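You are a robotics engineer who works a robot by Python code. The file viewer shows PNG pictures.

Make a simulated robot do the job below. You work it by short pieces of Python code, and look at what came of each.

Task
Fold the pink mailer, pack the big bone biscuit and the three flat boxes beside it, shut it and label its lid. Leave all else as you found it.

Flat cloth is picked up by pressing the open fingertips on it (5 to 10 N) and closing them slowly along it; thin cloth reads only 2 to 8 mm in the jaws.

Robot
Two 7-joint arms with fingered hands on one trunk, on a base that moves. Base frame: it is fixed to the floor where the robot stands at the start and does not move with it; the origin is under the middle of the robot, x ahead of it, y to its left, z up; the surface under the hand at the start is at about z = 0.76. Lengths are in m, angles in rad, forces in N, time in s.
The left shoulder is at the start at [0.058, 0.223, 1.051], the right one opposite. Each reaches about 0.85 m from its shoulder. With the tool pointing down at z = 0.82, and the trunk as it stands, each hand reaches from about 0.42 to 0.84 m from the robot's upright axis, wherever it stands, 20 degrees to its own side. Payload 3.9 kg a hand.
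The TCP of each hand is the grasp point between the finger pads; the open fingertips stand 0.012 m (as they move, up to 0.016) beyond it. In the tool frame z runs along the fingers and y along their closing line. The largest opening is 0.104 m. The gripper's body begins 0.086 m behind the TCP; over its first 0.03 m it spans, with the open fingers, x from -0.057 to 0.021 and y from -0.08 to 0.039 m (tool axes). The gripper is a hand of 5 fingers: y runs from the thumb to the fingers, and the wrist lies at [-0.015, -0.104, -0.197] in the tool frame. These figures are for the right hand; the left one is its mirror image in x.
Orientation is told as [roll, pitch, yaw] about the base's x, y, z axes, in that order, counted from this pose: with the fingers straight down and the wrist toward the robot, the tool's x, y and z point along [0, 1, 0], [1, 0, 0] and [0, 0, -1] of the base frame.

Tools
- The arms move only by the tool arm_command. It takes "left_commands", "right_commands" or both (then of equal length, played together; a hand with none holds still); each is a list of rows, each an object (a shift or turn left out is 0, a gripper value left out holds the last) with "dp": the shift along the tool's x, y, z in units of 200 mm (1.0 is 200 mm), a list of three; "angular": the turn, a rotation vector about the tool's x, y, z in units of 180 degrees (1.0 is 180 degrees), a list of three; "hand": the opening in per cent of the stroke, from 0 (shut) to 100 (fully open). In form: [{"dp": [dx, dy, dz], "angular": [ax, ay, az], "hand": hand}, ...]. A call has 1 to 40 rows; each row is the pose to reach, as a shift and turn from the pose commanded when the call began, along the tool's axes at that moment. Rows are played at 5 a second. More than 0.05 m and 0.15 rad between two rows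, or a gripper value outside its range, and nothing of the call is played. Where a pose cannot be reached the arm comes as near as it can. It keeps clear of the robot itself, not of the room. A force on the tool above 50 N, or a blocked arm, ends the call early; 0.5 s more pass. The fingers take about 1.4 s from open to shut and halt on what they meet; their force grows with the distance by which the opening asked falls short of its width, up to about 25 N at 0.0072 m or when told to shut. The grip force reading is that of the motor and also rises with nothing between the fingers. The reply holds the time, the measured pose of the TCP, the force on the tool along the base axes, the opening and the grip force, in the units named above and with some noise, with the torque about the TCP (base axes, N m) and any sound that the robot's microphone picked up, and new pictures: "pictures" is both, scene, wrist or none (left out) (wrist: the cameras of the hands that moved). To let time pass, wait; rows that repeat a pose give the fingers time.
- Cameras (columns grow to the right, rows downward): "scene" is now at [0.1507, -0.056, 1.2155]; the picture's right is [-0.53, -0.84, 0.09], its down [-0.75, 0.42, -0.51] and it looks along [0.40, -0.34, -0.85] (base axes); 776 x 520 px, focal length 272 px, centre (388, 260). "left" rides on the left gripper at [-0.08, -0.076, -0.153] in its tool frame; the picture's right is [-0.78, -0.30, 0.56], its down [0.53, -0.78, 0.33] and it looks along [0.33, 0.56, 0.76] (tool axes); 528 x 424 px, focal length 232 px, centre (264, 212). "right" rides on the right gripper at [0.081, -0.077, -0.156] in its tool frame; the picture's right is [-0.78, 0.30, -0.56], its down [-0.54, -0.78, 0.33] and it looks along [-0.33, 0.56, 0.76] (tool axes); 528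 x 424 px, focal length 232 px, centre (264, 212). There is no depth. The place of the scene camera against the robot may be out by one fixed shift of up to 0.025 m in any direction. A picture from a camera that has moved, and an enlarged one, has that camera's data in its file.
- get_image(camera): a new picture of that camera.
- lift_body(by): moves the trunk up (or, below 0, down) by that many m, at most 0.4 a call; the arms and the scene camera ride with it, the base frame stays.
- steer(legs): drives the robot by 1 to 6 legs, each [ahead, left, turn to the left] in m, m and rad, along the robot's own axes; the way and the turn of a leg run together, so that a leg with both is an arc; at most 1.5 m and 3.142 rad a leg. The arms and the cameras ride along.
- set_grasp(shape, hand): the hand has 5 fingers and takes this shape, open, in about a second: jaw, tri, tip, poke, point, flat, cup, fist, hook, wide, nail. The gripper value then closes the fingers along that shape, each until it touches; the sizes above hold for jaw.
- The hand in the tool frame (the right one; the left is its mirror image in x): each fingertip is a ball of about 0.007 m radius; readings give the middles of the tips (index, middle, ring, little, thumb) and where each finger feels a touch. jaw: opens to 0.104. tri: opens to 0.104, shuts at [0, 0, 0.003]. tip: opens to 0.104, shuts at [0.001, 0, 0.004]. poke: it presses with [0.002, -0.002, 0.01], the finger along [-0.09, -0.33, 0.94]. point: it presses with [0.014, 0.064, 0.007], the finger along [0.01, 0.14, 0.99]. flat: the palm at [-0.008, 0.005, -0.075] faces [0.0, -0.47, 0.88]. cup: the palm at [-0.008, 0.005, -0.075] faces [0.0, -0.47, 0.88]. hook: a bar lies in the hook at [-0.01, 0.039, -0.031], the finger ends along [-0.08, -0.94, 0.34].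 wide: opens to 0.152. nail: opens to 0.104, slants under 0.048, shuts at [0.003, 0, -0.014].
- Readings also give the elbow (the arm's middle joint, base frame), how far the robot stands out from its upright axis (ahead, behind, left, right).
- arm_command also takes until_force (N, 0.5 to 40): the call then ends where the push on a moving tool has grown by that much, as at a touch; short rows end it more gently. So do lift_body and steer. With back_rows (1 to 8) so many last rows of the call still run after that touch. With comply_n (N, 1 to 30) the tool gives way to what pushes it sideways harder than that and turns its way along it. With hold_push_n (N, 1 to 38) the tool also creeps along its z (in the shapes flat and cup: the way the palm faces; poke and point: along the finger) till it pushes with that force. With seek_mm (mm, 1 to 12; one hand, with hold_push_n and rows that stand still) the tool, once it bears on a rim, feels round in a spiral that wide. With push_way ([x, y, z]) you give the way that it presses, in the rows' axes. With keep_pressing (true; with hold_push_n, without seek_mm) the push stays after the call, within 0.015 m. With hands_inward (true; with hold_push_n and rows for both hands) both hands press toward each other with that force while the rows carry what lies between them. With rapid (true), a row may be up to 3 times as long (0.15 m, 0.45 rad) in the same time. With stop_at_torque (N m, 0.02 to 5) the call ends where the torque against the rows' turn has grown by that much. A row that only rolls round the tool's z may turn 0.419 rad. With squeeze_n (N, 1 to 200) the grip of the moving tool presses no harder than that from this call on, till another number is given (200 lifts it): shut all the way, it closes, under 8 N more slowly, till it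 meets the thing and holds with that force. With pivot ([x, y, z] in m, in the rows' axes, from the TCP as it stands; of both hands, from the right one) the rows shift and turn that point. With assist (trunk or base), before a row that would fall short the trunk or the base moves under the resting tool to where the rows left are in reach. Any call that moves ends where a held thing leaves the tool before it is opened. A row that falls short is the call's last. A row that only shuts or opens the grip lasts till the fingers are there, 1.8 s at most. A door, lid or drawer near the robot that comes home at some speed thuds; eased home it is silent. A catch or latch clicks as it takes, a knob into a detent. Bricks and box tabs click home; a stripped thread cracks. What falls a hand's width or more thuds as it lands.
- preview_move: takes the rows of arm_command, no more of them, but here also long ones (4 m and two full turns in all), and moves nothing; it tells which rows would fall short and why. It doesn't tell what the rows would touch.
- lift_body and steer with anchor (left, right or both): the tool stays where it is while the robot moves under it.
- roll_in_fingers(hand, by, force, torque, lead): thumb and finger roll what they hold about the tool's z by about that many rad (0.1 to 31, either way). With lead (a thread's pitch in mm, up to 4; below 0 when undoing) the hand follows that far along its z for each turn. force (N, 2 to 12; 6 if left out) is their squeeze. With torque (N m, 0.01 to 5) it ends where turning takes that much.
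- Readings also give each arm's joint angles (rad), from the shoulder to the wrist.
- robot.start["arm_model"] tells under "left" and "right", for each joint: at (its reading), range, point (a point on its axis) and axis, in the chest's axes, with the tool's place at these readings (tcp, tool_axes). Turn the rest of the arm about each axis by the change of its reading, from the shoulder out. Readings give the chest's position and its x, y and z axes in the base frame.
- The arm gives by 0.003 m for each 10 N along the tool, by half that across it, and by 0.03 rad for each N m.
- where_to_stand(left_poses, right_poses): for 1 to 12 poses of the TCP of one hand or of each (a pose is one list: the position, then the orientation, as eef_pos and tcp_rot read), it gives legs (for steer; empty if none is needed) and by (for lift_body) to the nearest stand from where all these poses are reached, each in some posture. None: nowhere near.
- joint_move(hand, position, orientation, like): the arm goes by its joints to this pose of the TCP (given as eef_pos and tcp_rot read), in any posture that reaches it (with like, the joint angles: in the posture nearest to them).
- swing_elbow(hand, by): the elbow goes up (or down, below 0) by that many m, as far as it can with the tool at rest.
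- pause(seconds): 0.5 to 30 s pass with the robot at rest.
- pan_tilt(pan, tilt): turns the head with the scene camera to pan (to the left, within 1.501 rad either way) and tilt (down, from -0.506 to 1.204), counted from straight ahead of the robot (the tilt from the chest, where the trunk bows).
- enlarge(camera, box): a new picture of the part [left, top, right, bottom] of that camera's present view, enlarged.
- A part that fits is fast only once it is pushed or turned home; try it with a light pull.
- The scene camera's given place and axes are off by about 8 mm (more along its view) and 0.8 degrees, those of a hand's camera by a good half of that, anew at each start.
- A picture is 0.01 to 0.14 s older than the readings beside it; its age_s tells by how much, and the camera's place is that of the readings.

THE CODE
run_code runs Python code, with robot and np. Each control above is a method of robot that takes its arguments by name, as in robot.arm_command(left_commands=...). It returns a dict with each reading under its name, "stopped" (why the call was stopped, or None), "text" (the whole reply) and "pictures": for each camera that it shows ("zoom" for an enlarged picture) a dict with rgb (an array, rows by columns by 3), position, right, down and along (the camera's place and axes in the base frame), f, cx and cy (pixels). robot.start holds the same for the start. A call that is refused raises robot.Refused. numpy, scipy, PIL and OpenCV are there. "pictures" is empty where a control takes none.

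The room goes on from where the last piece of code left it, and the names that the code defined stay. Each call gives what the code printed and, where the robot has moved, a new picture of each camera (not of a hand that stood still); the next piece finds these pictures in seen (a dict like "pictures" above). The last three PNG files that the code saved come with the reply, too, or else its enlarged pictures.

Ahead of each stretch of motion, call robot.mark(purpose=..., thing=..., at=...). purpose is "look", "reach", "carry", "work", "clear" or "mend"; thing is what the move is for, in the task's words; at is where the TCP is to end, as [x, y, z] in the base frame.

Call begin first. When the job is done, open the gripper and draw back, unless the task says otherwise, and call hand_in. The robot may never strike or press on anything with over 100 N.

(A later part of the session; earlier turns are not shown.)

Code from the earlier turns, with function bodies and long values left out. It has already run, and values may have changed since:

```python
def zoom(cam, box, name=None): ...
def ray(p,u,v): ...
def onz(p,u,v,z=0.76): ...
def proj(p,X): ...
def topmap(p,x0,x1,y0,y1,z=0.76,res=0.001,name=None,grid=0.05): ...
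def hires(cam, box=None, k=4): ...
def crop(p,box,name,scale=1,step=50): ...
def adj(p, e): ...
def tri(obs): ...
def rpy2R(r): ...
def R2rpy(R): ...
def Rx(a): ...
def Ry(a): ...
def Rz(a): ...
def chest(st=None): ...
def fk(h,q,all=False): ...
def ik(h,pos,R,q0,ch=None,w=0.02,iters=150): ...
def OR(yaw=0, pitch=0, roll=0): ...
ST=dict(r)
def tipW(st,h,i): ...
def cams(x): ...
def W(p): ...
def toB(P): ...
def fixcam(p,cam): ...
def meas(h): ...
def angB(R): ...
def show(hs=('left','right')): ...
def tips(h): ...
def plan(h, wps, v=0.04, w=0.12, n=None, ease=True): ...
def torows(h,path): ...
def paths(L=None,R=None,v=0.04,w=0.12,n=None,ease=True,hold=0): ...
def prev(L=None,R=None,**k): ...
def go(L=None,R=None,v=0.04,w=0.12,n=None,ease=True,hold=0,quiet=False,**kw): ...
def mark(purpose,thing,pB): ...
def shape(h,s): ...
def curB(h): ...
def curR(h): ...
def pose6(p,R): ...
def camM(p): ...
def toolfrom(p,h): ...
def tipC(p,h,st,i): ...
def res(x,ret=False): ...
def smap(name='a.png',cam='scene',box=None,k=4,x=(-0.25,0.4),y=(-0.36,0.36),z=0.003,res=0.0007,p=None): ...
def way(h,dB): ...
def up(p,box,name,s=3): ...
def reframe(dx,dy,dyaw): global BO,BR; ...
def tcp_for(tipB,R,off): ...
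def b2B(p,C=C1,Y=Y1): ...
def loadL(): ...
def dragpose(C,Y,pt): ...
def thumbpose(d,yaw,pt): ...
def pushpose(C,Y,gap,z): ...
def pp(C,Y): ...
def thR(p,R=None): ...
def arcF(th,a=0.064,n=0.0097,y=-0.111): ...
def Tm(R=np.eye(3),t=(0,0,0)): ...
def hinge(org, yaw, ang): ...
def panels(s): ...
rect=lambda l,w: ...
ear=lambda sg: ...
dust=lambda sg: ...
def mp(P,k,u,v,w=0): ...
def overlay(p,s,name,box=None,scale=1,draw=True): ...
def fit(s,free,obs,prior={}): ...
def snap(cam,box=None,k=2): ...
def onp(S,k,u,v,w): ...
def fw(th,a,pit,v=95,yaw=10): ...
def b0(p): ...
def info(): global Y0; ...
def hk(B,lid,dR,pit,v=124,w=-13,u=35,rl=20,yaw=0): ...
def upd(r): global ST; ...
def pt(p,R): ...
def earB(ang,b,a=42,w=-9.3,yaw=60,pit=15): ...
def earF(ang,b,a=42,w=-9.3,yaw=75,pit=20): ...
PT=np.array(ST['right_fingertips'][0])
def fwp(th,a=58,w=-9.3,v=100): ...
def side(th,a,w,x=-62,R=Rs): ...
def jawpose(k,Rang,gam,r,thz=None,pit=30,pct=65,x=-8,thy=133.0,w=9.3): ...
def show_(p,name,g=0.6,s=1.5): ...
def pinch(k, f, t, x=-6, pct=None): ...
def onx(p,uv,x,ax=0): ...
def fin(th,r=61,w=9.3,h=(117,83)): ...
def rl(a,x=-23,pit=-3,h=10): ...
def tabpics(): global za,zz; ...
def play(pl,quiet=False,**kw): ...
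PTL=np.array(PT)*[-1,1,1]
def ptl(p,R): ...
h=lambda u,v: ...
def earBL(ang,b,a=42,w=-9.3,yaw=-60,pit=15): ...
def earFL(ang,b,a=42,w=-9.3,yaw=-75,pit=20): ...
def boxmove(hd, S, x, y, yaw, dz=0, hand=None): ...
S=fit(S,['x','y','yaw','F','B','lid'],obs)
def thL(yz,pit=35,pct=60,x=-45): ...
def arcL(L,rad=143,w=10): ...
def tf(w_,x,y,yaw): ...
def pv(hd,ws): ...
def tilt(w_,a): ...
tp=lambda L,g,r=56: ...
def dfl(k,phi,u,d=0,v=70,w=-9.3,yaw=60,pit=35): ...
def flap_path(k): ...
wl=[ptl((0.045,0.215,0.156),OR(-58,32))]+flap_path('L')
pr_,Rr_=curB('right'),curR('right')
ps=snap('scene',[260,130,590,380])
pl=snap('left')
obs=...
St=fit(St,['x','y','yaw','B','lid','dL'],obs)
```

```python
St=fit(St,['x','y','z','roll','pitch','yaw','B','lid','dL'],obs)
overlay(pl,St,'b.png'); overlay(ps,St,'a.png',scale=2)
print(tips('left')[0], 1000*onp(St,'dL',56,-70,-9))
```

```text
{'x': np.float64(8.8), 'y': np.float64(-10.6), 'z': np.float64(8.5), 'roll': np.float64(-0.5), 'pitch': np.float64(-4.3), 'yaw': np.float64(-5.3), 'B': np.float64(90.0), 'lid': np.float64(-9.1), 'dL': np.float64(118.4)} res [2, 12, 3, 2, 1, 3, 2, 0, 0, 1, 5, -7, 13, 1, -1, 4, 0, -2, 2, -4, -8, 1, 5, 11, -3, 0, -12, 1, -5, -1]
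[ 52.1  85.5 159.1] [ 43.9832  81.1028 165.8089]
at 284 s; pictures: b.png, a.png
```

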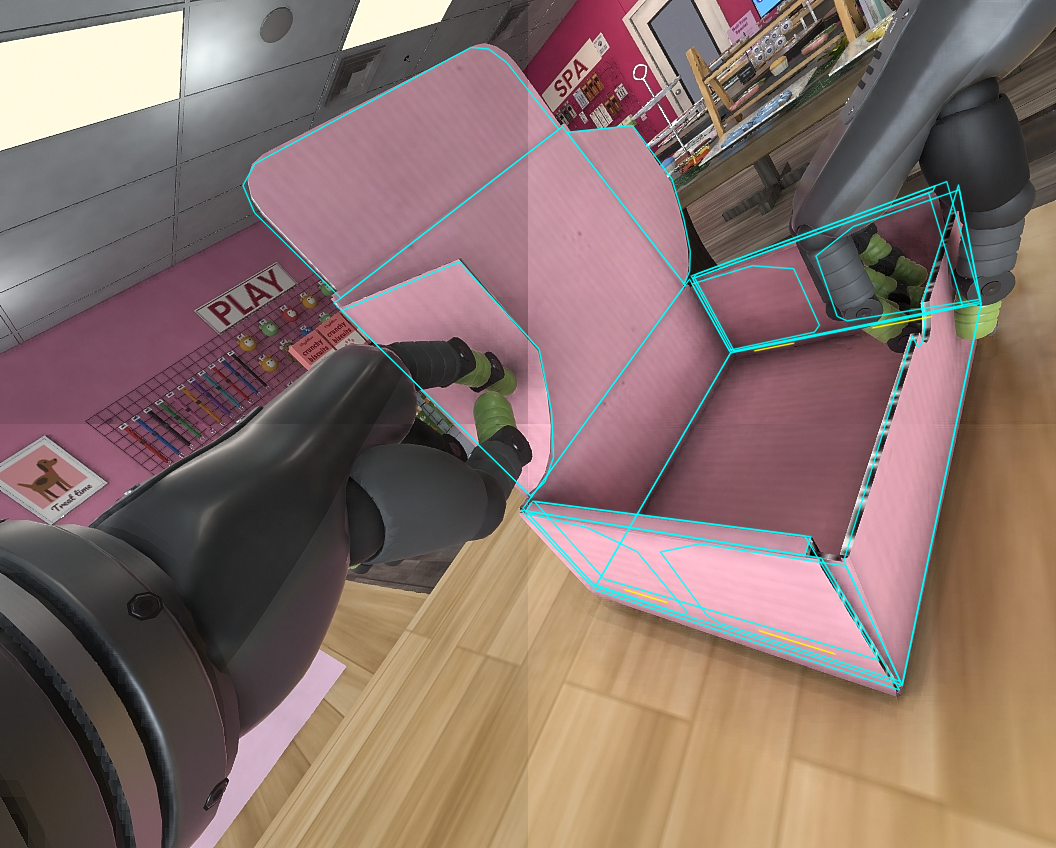

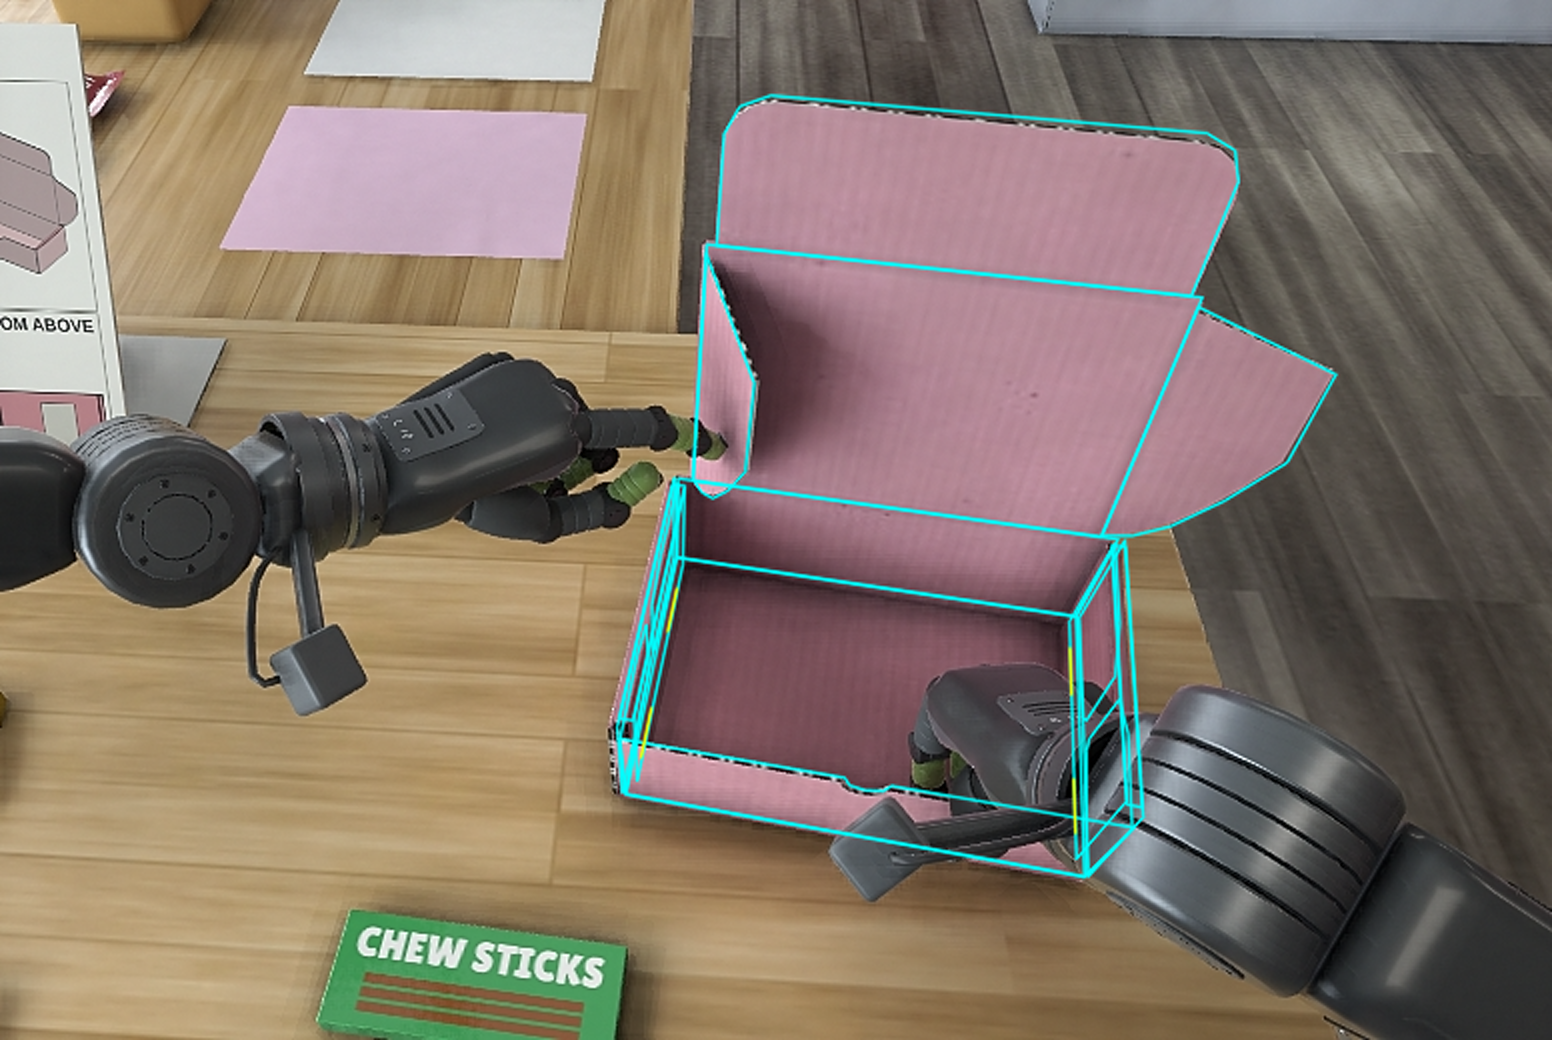

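```python
S.update(x=8.8,y=-10.6,yaw=-5.3,B=88,lid=-6)
wl=[dfl('L',123,52,-1,v=72,yaw=57),dfl('L',132,57,-2,v=68,yaw=59)]
for w_ in wl: print(np.round(1000*(w_[0]+w_[1]@PTL)))
print(pv('left',wl))
pr_,Rr_=curB('right'),curR('right')
r=go(R=[(pr_+[0,0,-0.004],Rr_,0)],n=2,squeeze_n=23,quiet=True)
r=go(L=wl,n=5,hold=1); show(['right'])
print(tips('left')[0])
ps=snap('scene',[260,130,590,380]); pl=snap('left')
St={**S,'dL':132,'lid':S['lid']-2}
overlay(ps,St,'a.png',scale=2); overlay(pl,St,'b.png')
```

```text
[ 63.  76. 159.]
[ 63.  65. 156.]
every row is in reach
t 286.6 stopped: None
left B [ 47.1 120.7 117.8] ypr [-58.8  35.4   0.1] err [-0.3  2.8  0.7] F [-1.1  1.6  0.4] gap 0.0959 ff 0.0 q [ 1.17  0.67 -1.44  1.66  1.87 -0.23 -0.71] elb [-0.25  0.51  0.27]
  > left_touch: [[-0.01, 0.0694, 0.0048], -, -, -, -]
  > right_touch: [[0.0041, 0.0047, 0.0025], [-0.0107, 0.0011, 0.0028], -, -, [-0.0026, -0.0003, 0.001]]
  > left joints allow a turn about the tool's z of: [2.793, 0.0]
t 286.6 stopped: None
right B [-80.9 -46.8  39.4] ypr [12.4 -0.8 -0. ] err [0.8 2.1 7.2] F [ 2.3 -0.1 14. ] gap 0.0021 ff 23.2 q [ 0.38  0.76 -0.73  2.34  0.32 -1.51  0.89] elb [-0.3  -0.35  0.15]
  > left_touch: [[-0.01, 0.0694, 0.0048], -, -, -, -]
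  > right_touch: [[0.0041, 0.0047, 0.0025], [-0.0107, 0.0011, 0.0028], -, -, [-0.0026, -0.0003, 0.001]]
  > left joints allow a turn about the tool's z of: [2.793, 0.0]
[ 61.2  70.2 154.1]
at 287 s; pictures: scene, left, a.png, b.png
```

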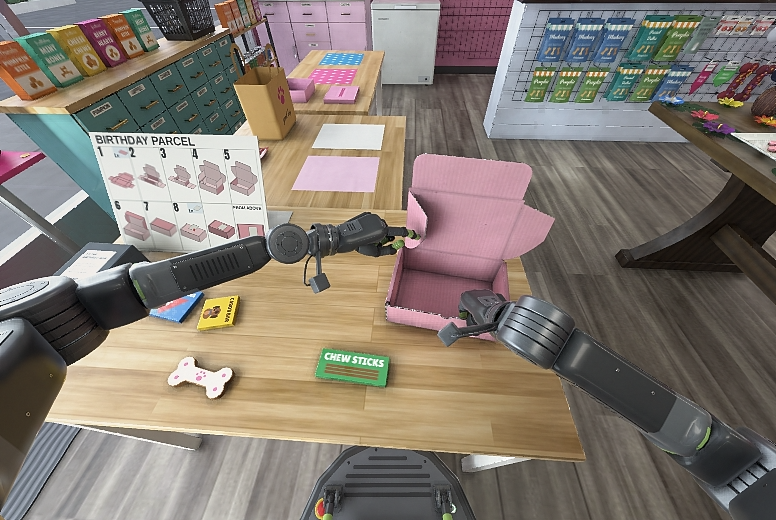

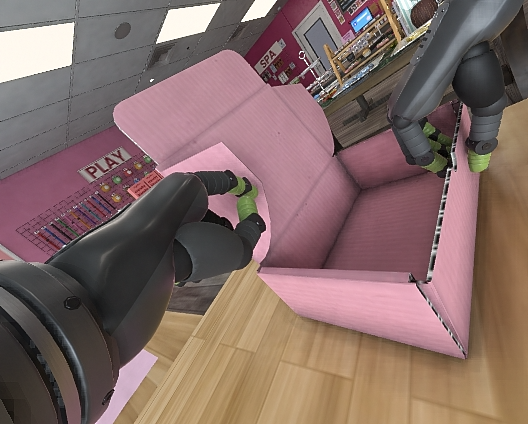

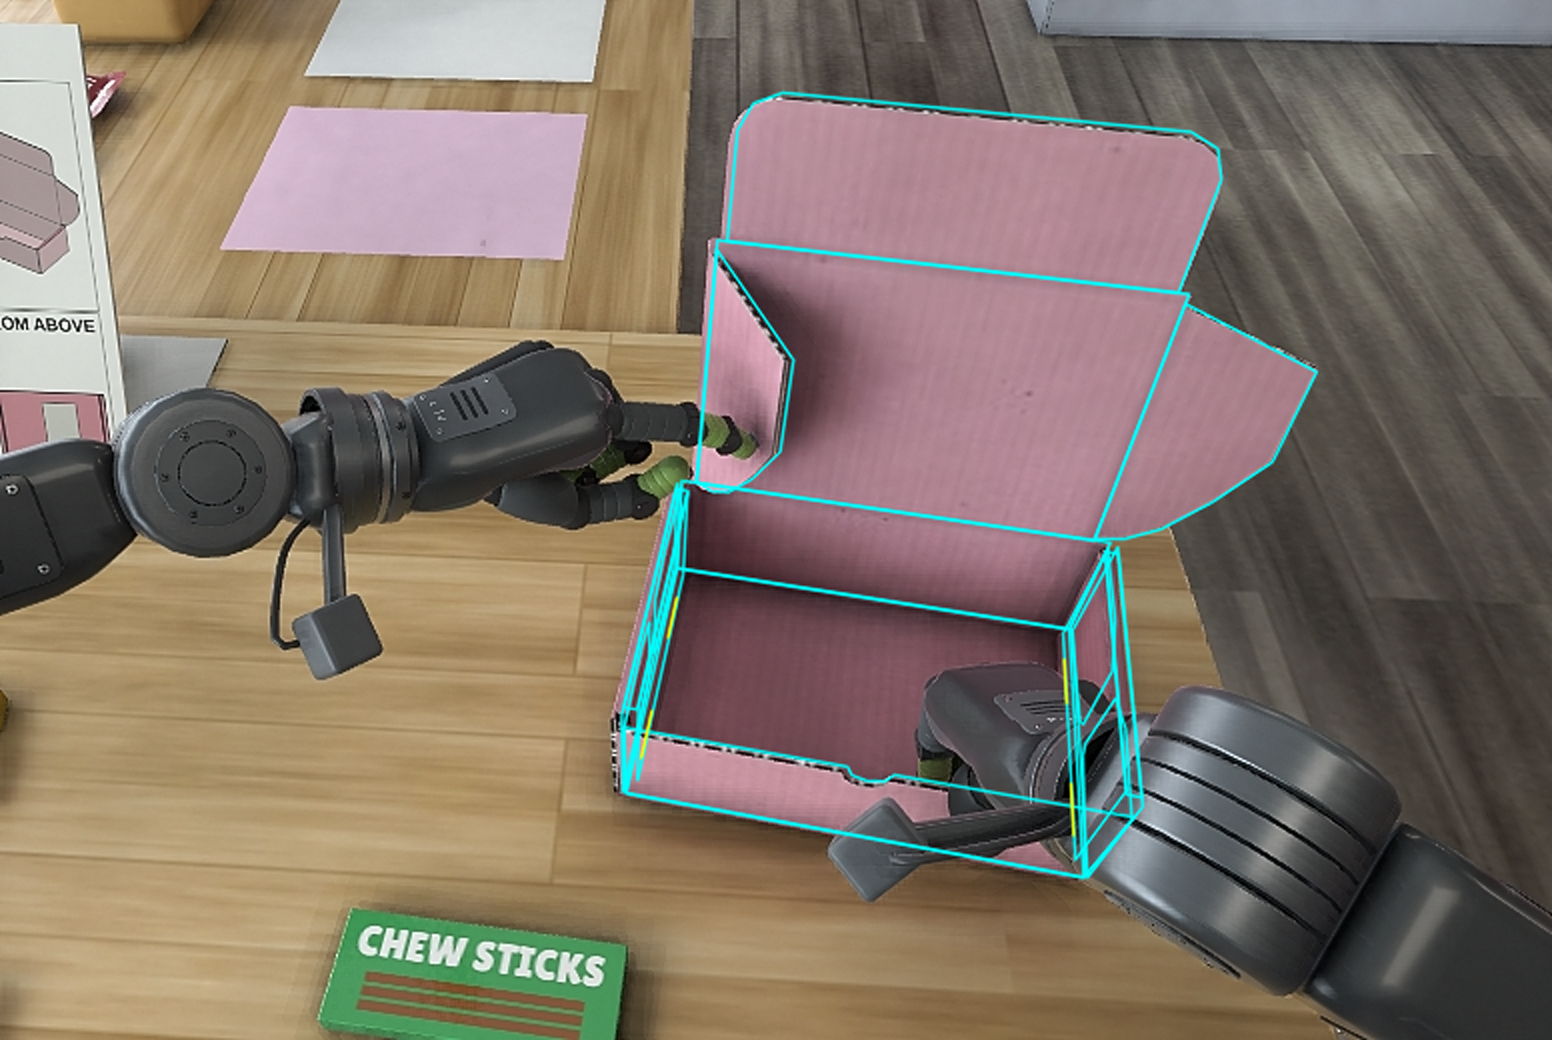

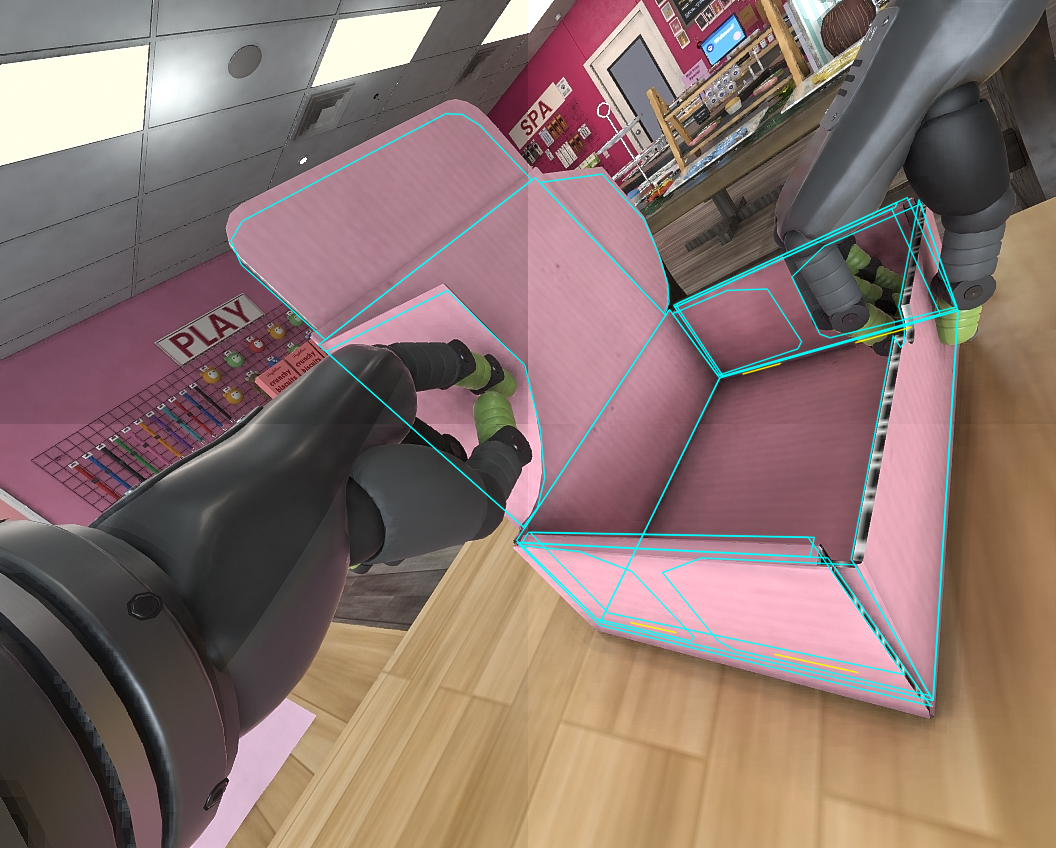

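```python
wl=[ptl((0.040,0.105,0.152),OR(-61,32)),ptl((0.012,0.128,0.148),OR(-64,26))]
mark('clear','pink mailer: left dust flap',wl[-1][0])
r=go(L=wl,n=6,hold=1)
ps=snap('scene',[260,130,590,380]); pl=snap('left'); pr=snap('right')
St={**S,'dL':89,'lid':-4,'B':87}
overlay(ps,St,'a.png',scale=2); overlay(pl,St,'b.png')
```

```text
t 289.2 stopped: None
left B [ -2.2 188.3 118.3] ypr [-63.8  26.5   0.1] err [-0.8  1.7  0.2] F [-1.  -0.3  0.5] gap 0.0002 ff 0.0 q [ 1.18  0.86 -1.39  1.79  1.91 -0.47 -0.75] elb [-0.29  0.55  0.29]
  > right_touch: [[0.0048, 0.0045, 0.0033], [-0.0085, 0.0007, 0.0037], [-0.0266, -0.003, -0.0009], -, [-0.0006, -0.0007, 0.0028]]
  > left joints allow a turn about the tool's z of: [2.793, 0.0]
at 289 s; pictures: scene, right, left, a.png, b.png
```

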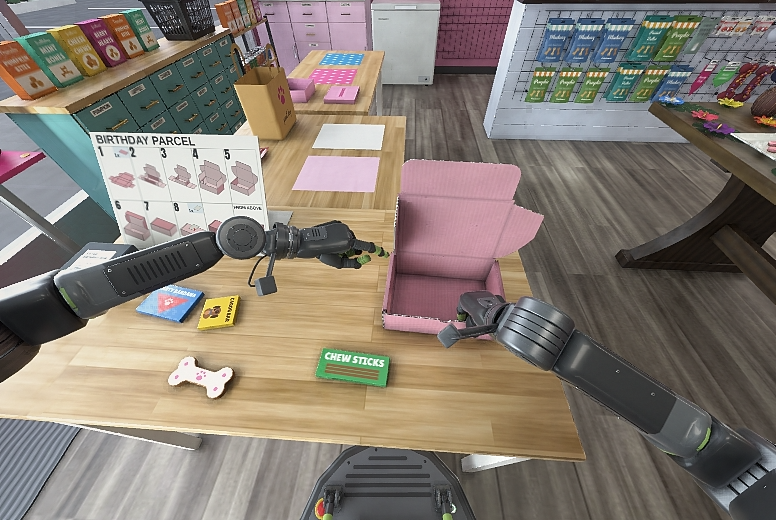

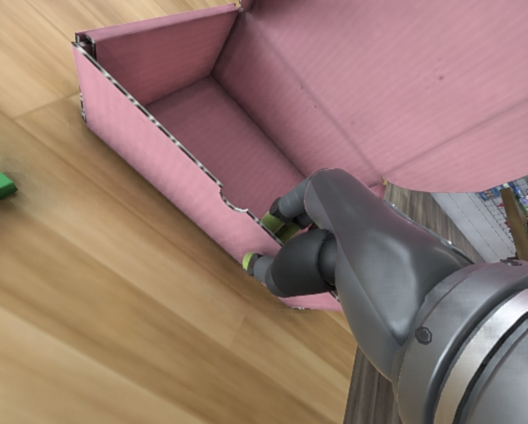

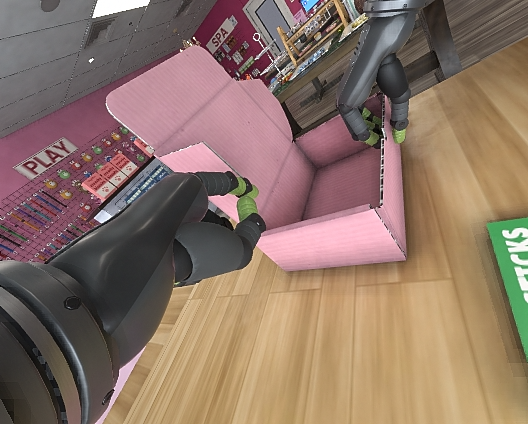

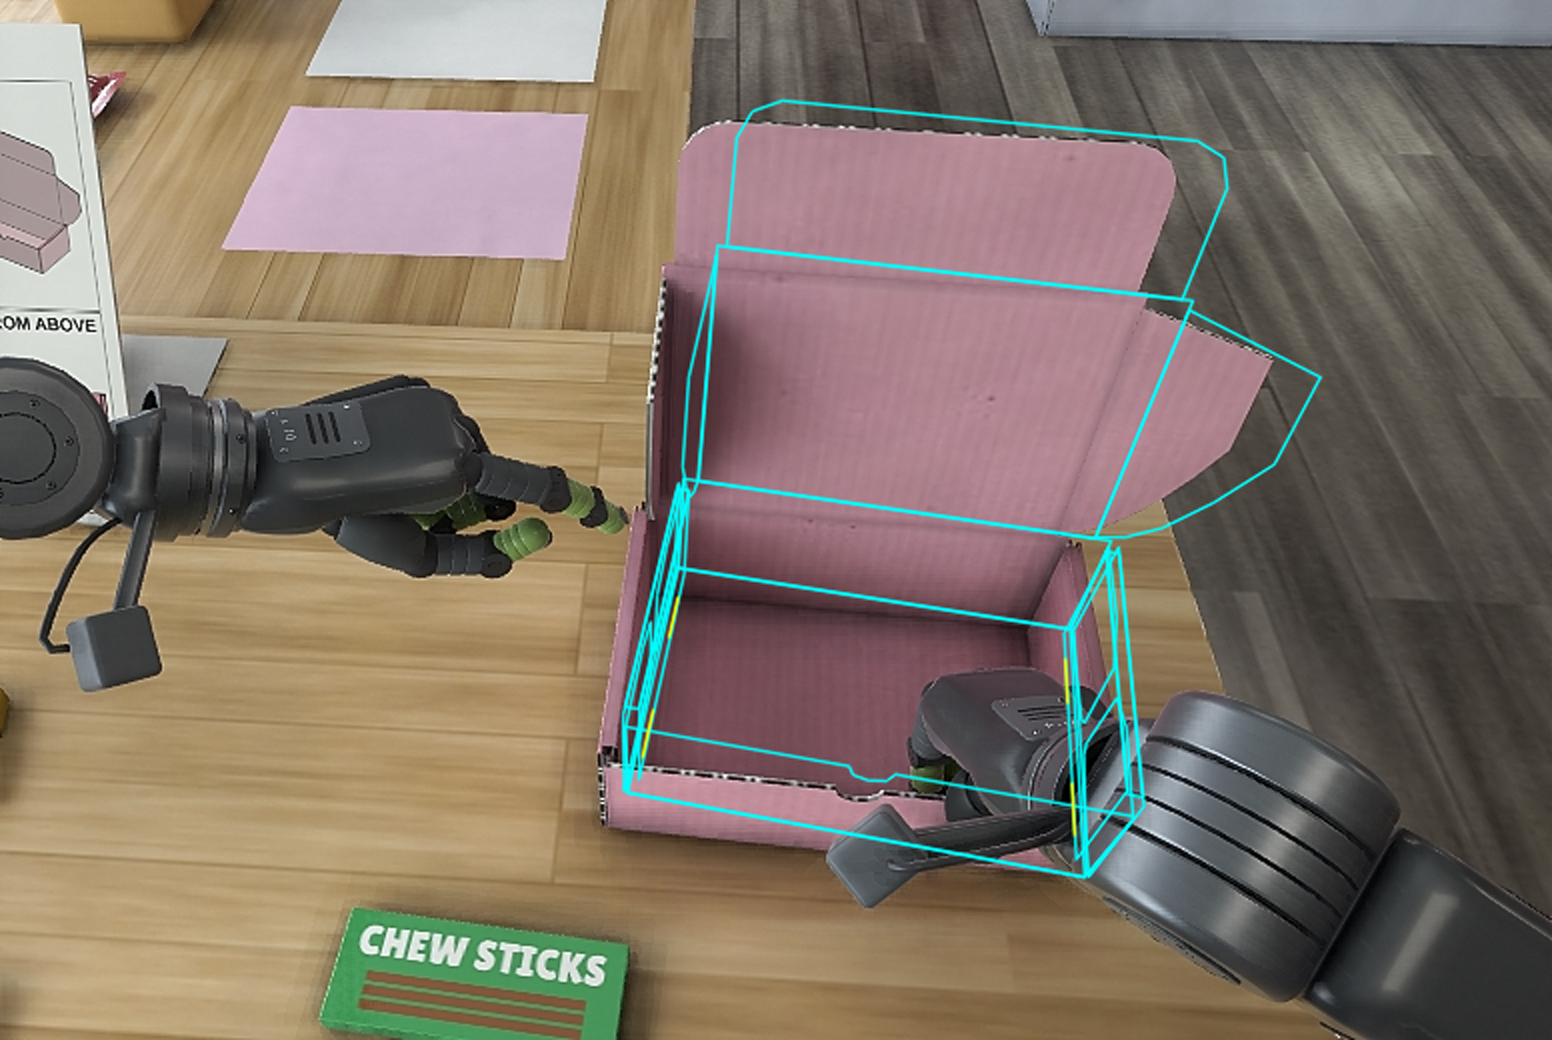

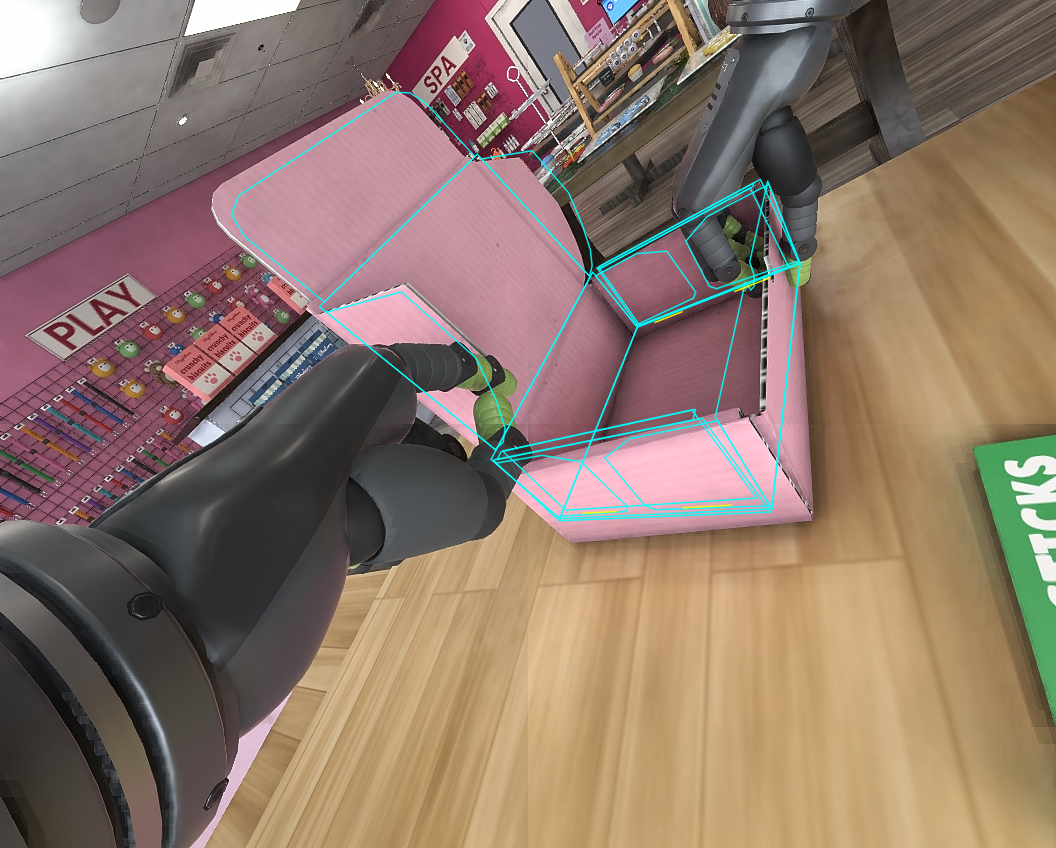

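```python
S.update(x=0,y=0,yaw=0)
obs=[(ps,[(('dL',69,-119),h(650,400)),(('dL',69,-65.5),h(651,489)),(('dR',69,119),h(1272,356)),(('lid',151,111.8),h(665,265)),(('lid',151,-111.8),h(1148,293)),(('F',76.2,-120.5),h(611,767)),(('L',0,79.8,-2),h(603,824))]),
 (pl,[(('dL',69,-119),(404,285)),(('lid',151,111.8),(308,306)),(('L',0,79.8,-2),(812,520)),(('L',78.8,79.8,-1),(751,420)),(('L',0,-79.8,-2),(570,542))])]
S=fit({**S,'dL':89},['x','y','yaw','B','lid','dL'],obs)
overlay(ps,S,'a.png',scale=2)
```

```text
{'x': np.float64(-0.5), 'y': np.float64(1.9), 'yaw': np.float64(-0.1), 'B': np.float64(89.6), 'lid': np.float64(-8.5), 'dL': np.float64(90.2)} res [4, 0, 0, 2, -1, 7, 4, 0, -3, 2, -2, -4, 2, 0, 1, 8, 4, 23, 3, 0, -10, -5, 3, 4]
at 289 s; pictures: a.png
```

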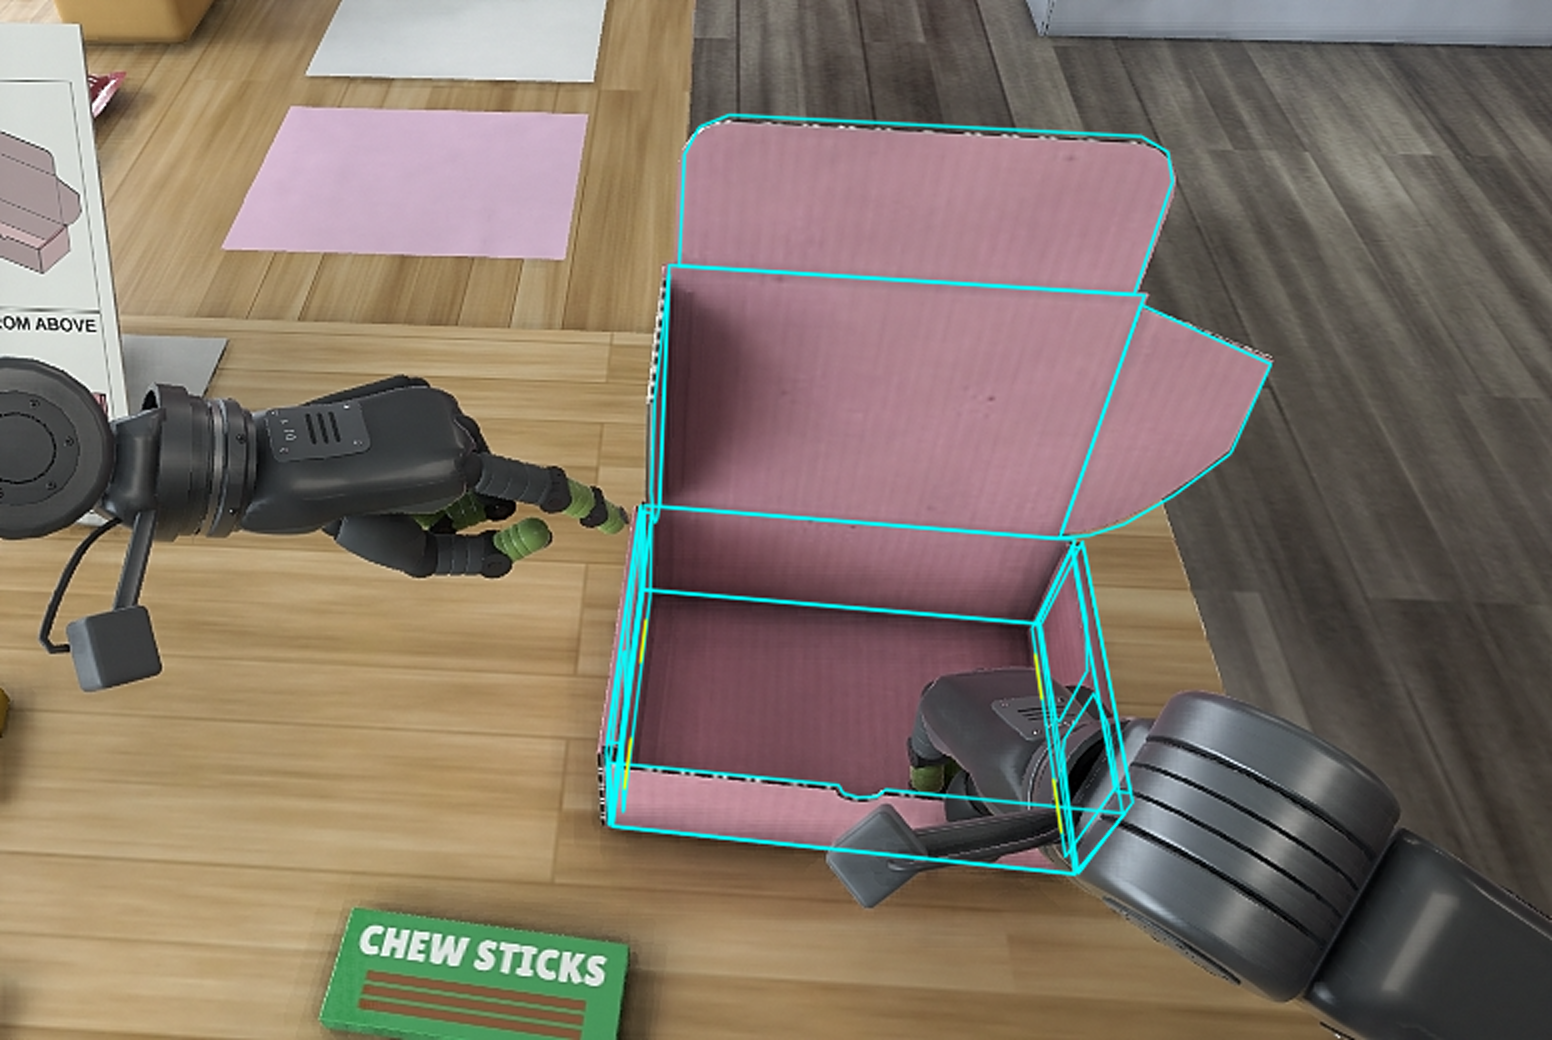

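```python
reframe(-0.0005,0.002,0); S.update(x=0,y=0,yaw=0,B=88.5,lid=-7)
pr_,Rr_=toB(meas('right')[0]),curR('right')
wr1=[(pr_+[0,0,0.003],Rr_,12),(pr_+[0,0,0.012],Rr_,30),((-0.083,-0.052,0.100),OR(14,0),34)]
wr2=[((-0.060,-0.150,0.125),OR(36,16),70),ptl((0,0,0),OR(0))]
wr2[1]=(*pt(np.array([0.055,-0.205,0.156]),OR(58,32)),100)
wl1=[((-0.030,0.185,0.118),OR(-58,18),70)]
wl2=[((-0.055,0.125,0.112),OR(-50,6),50),((-0.035,0.045,0.085),OR(-45,0),50),((-0.012,0.020,0.030),OR(-45,-2),50)]
print(pv('right',wr1+wr2+flap_path('R'))); print(pv('left',wl1+wl2+[((-0.012,0.020,0.010),OR(-45,-2),50)]))
```

```text
frame [ 0.32   -0.5541  0.76  ] -26.81791379253099
every row is in reach
every row is in reach
at 289 s; pictures: scene
```

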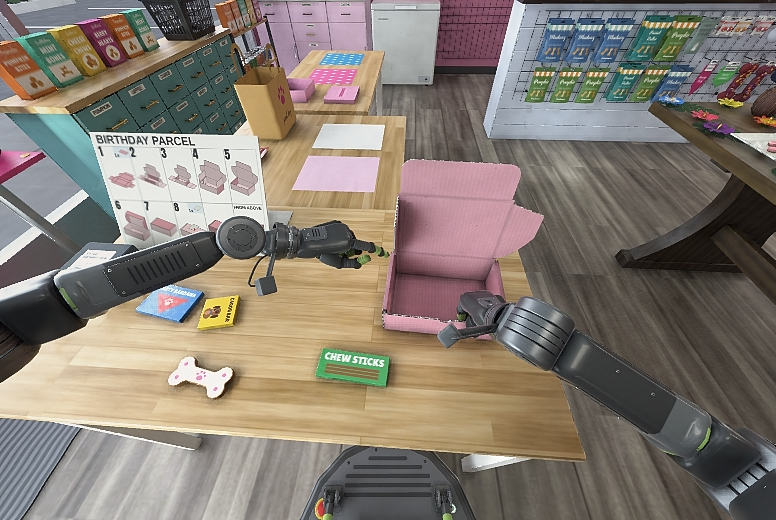

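```python
mark('reach','pink mailer: hold its floor, right dust flap',wl2[-1][0])
shape('left','jaw')
r=go(R=wr1,L=wl1,n=7,quiet=True,squeeze_n=200)
r=go(R=wr2,L=wl2,n=13,quiet=True)
shape('right','point')
r=go(L=[((-0.012,0.020,0.013),OR(-45,-2),50)],n=3,quiet=True)
r=go(L=[((-0.012,0.020,0.013),OR(-45,-2),50)],n=1,hold=4,hold_push_n=15,push_way=way('left',(0,0,-1)),keep_pressing=True)
show(['right']); print(tips('left'))
ps=snap('scene',[300,130,630,380]); pr=snap('right')
overlay(ps,S,'a.png',scale=2); overlay(pr,S,'c.png')
```

```text
left jaw None [[-6.0, 59.0, 3.0], [11.0, 55.0, 4.0], [26.0, 50.0, 2.0], [42.0, 49.0, -15.0], [-1.0, -55.0, 3.0]] 0.0976
right point None [[13.0, 61.0, 3.0], [-9.0, -7.0, -55.0], [-25.0, -10.0, -60.0], [-38.0, -10.0, -62.0], [17.0, 33.0, -27.0]] 0.0001
t 301.0 stopped: None
left B [-9.2 19.9 15.5] ypr [-45.1  -0.3   0.1] err [0. 0. 0.] F [-0.3  3.3 14.8] gap 0.0508 ff 0.0 q [ 1.26  0.22 -1.64  1.58  0.82 -0.88  0.65] elb [-0.17  0.38  0.26]
  > left_mean force: [0.67, 1.67, 12.58]
  > left_still pressing with: 15
  > left_touch: [[-0.0096, 0.0338, 0.0112], [0.0081, 0.0306, 0.0126], -, -, [-0.0035, -0.0379, 0.0121]]
  > right_mean force: [-0.12, 0.09, -0.29]
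  > left joints allow a turn about the tool's z of: [1.745, -1.92]
t 301.0 stopped: None
right B [  35.7 -257.4  122.5] ypr [58.3 31.8 -0.4] err [-1.7  1.6  2.4] F [-0.3 -0.1  0.3] gap 0.0001 ff 0.1 q [-0.88  1.82  0.28  1.54  0.34  0.77  0.99] elb [-0.3  -0.44  0.42]
  > left_mean force: [0.67, 1.67, 12.58]
  > left_still pressing with: 15
  > left_touch: [[-0.0096, 0.0338, 0.0112], [0.0081, 0.0306, 0.0126], -, -, [-0.0035, -0.0379, 0.0121]]
  > right_mean force: [-0.12, 0.09, -0.29]
  > left joints allow a turn about the tool's z of: [1.745, -1.92]
[[  8.2  -6.8  10.9]
 [ 21.3   5.6  10.7]
 [ 33.6  15.3  15.4]
 [ 46.3  24.5  27.2]
 [-34.1  44.2  12.1]]
at 301 s; pictures: scene, right, left, a.png, c.png
```

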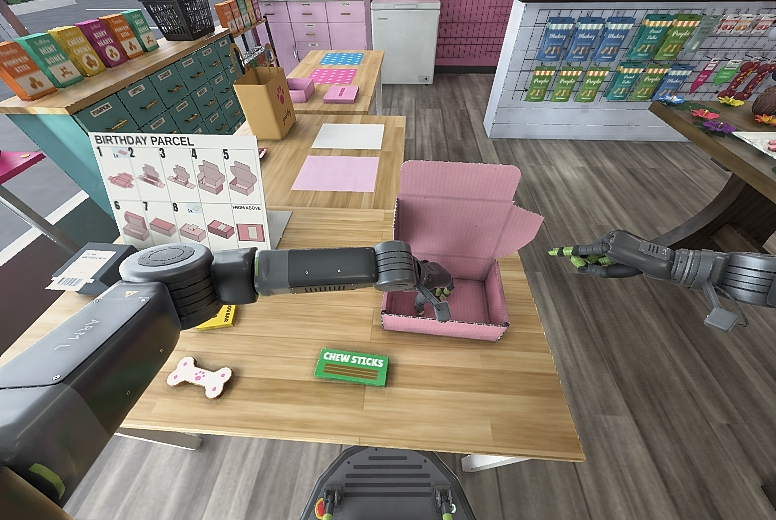

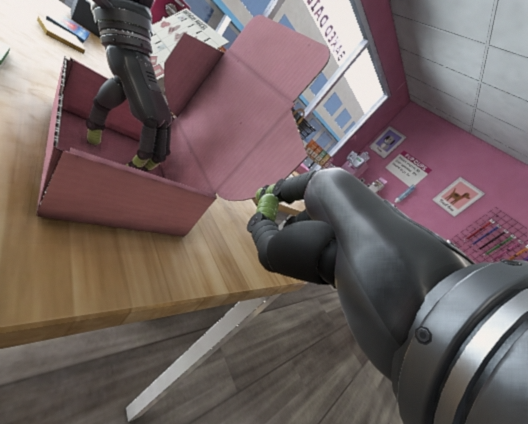

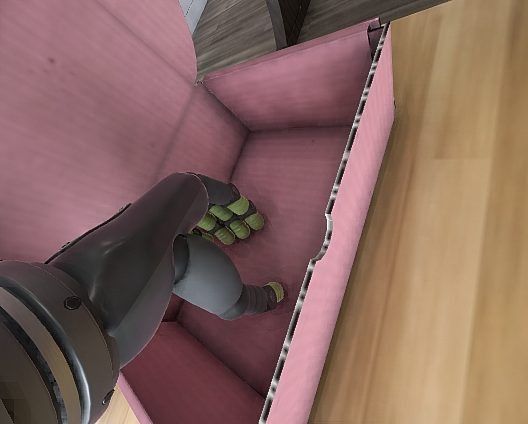

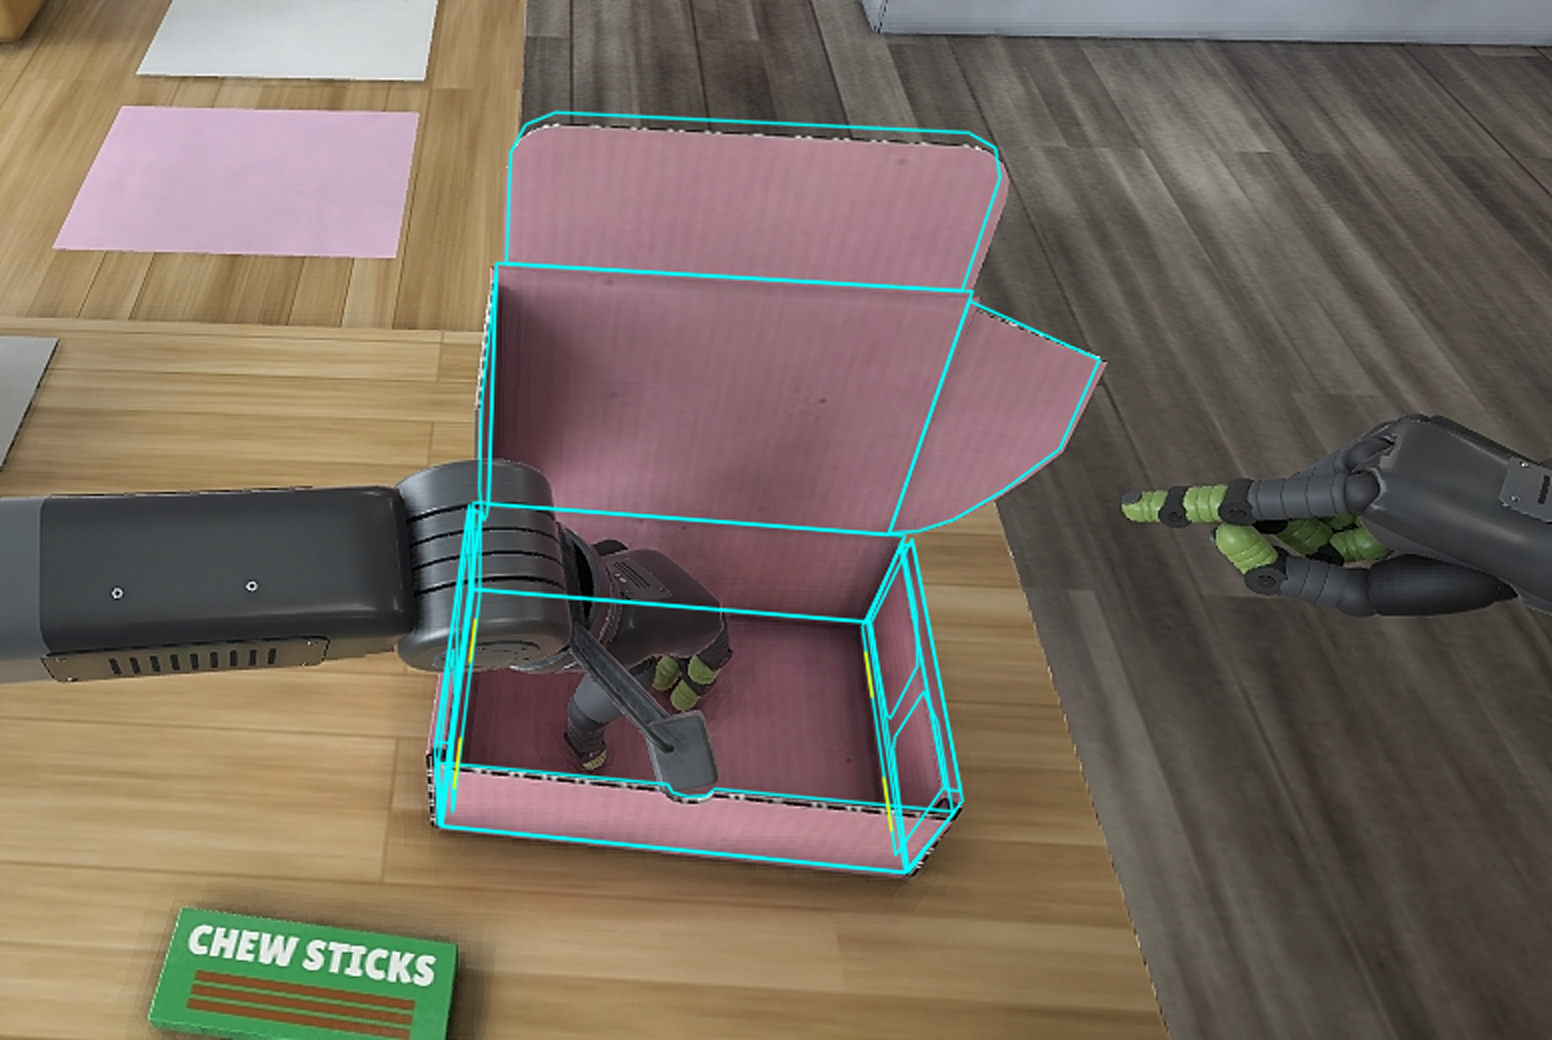

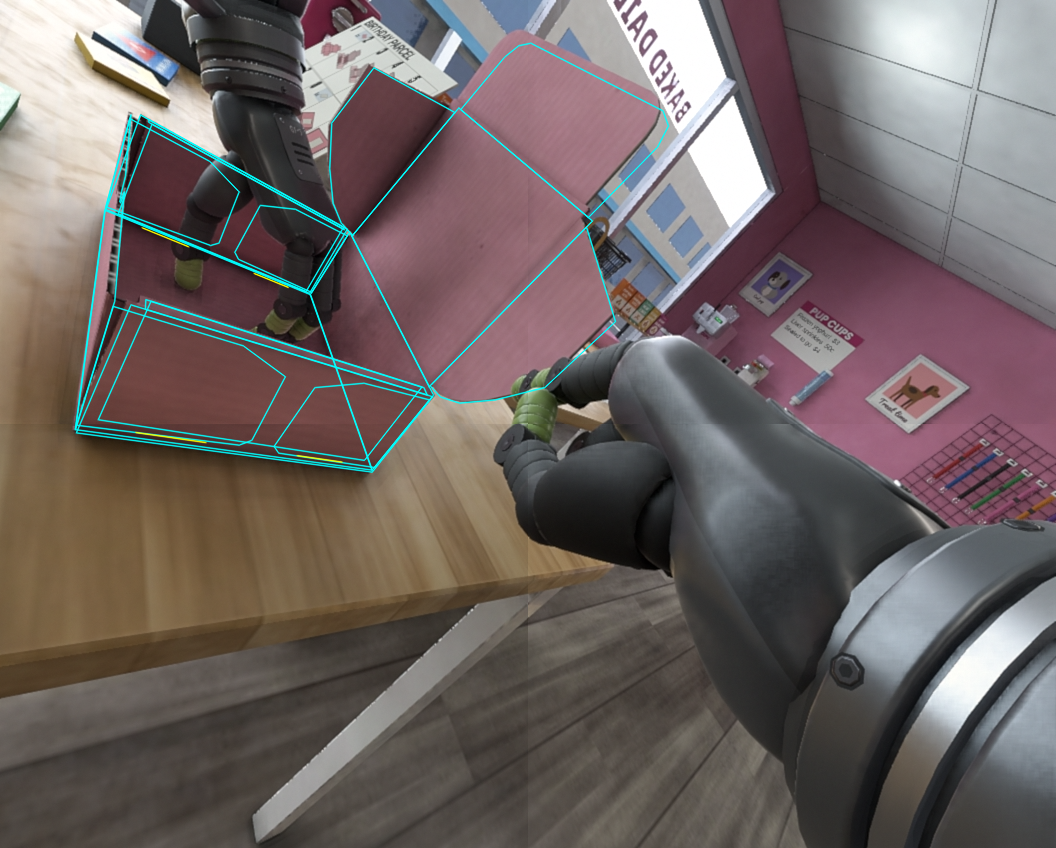

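```python
S.update(x=-1,y=-1.5)
wr=flap_path('R'); wr[-1]=dfl('R',133,56,-6,yaw=54)
print(pv('right',wr))
mark('work','pink mailer: right dust flap',wr[-1][0])
r=go(R=wr,n=16,hold=1)
print(tips('right')[0],ST['right_fingertips'][0])
ps=snap('scene',[300,130,630,380]); pr=snap('right')
St={**S,'dR':131,'lid':S['lid']-6}
overlay(ps,St,'a.png',scale=2); overlay(pr,St,'c.png')
```

```text
every row is in reach
t 304.9 stopped: None
right B [  29.6 -132.3  121.9] ypr [54.3 35.1 -0.6] err [-3.3  0.7  0.5] F [-0.8 -2.6  0.3] gap 0.0001 ff 0.1 q [-0.99  1.94  0.38  1.89  1.    0.45  0.4 ] elb [-0.26 -0.43  0.42]
  > left_still pressing with: 15
  > left_touch: [[-0.01, 0.0361, 0.0115], [0.0073, 0.0331, 0.0123], -, -, -]
  > right_touch: [[0.0103, 0.0712, 0.0056], -, -, -, -]
  > right joints allow a turn about the tool's z of: [0.175, -4.712]
[ 48.  -81.1 158.2] [0.015, 0.0637, 0.0002]
at 305 s; pictures: scene, right, a.png, c.png
```

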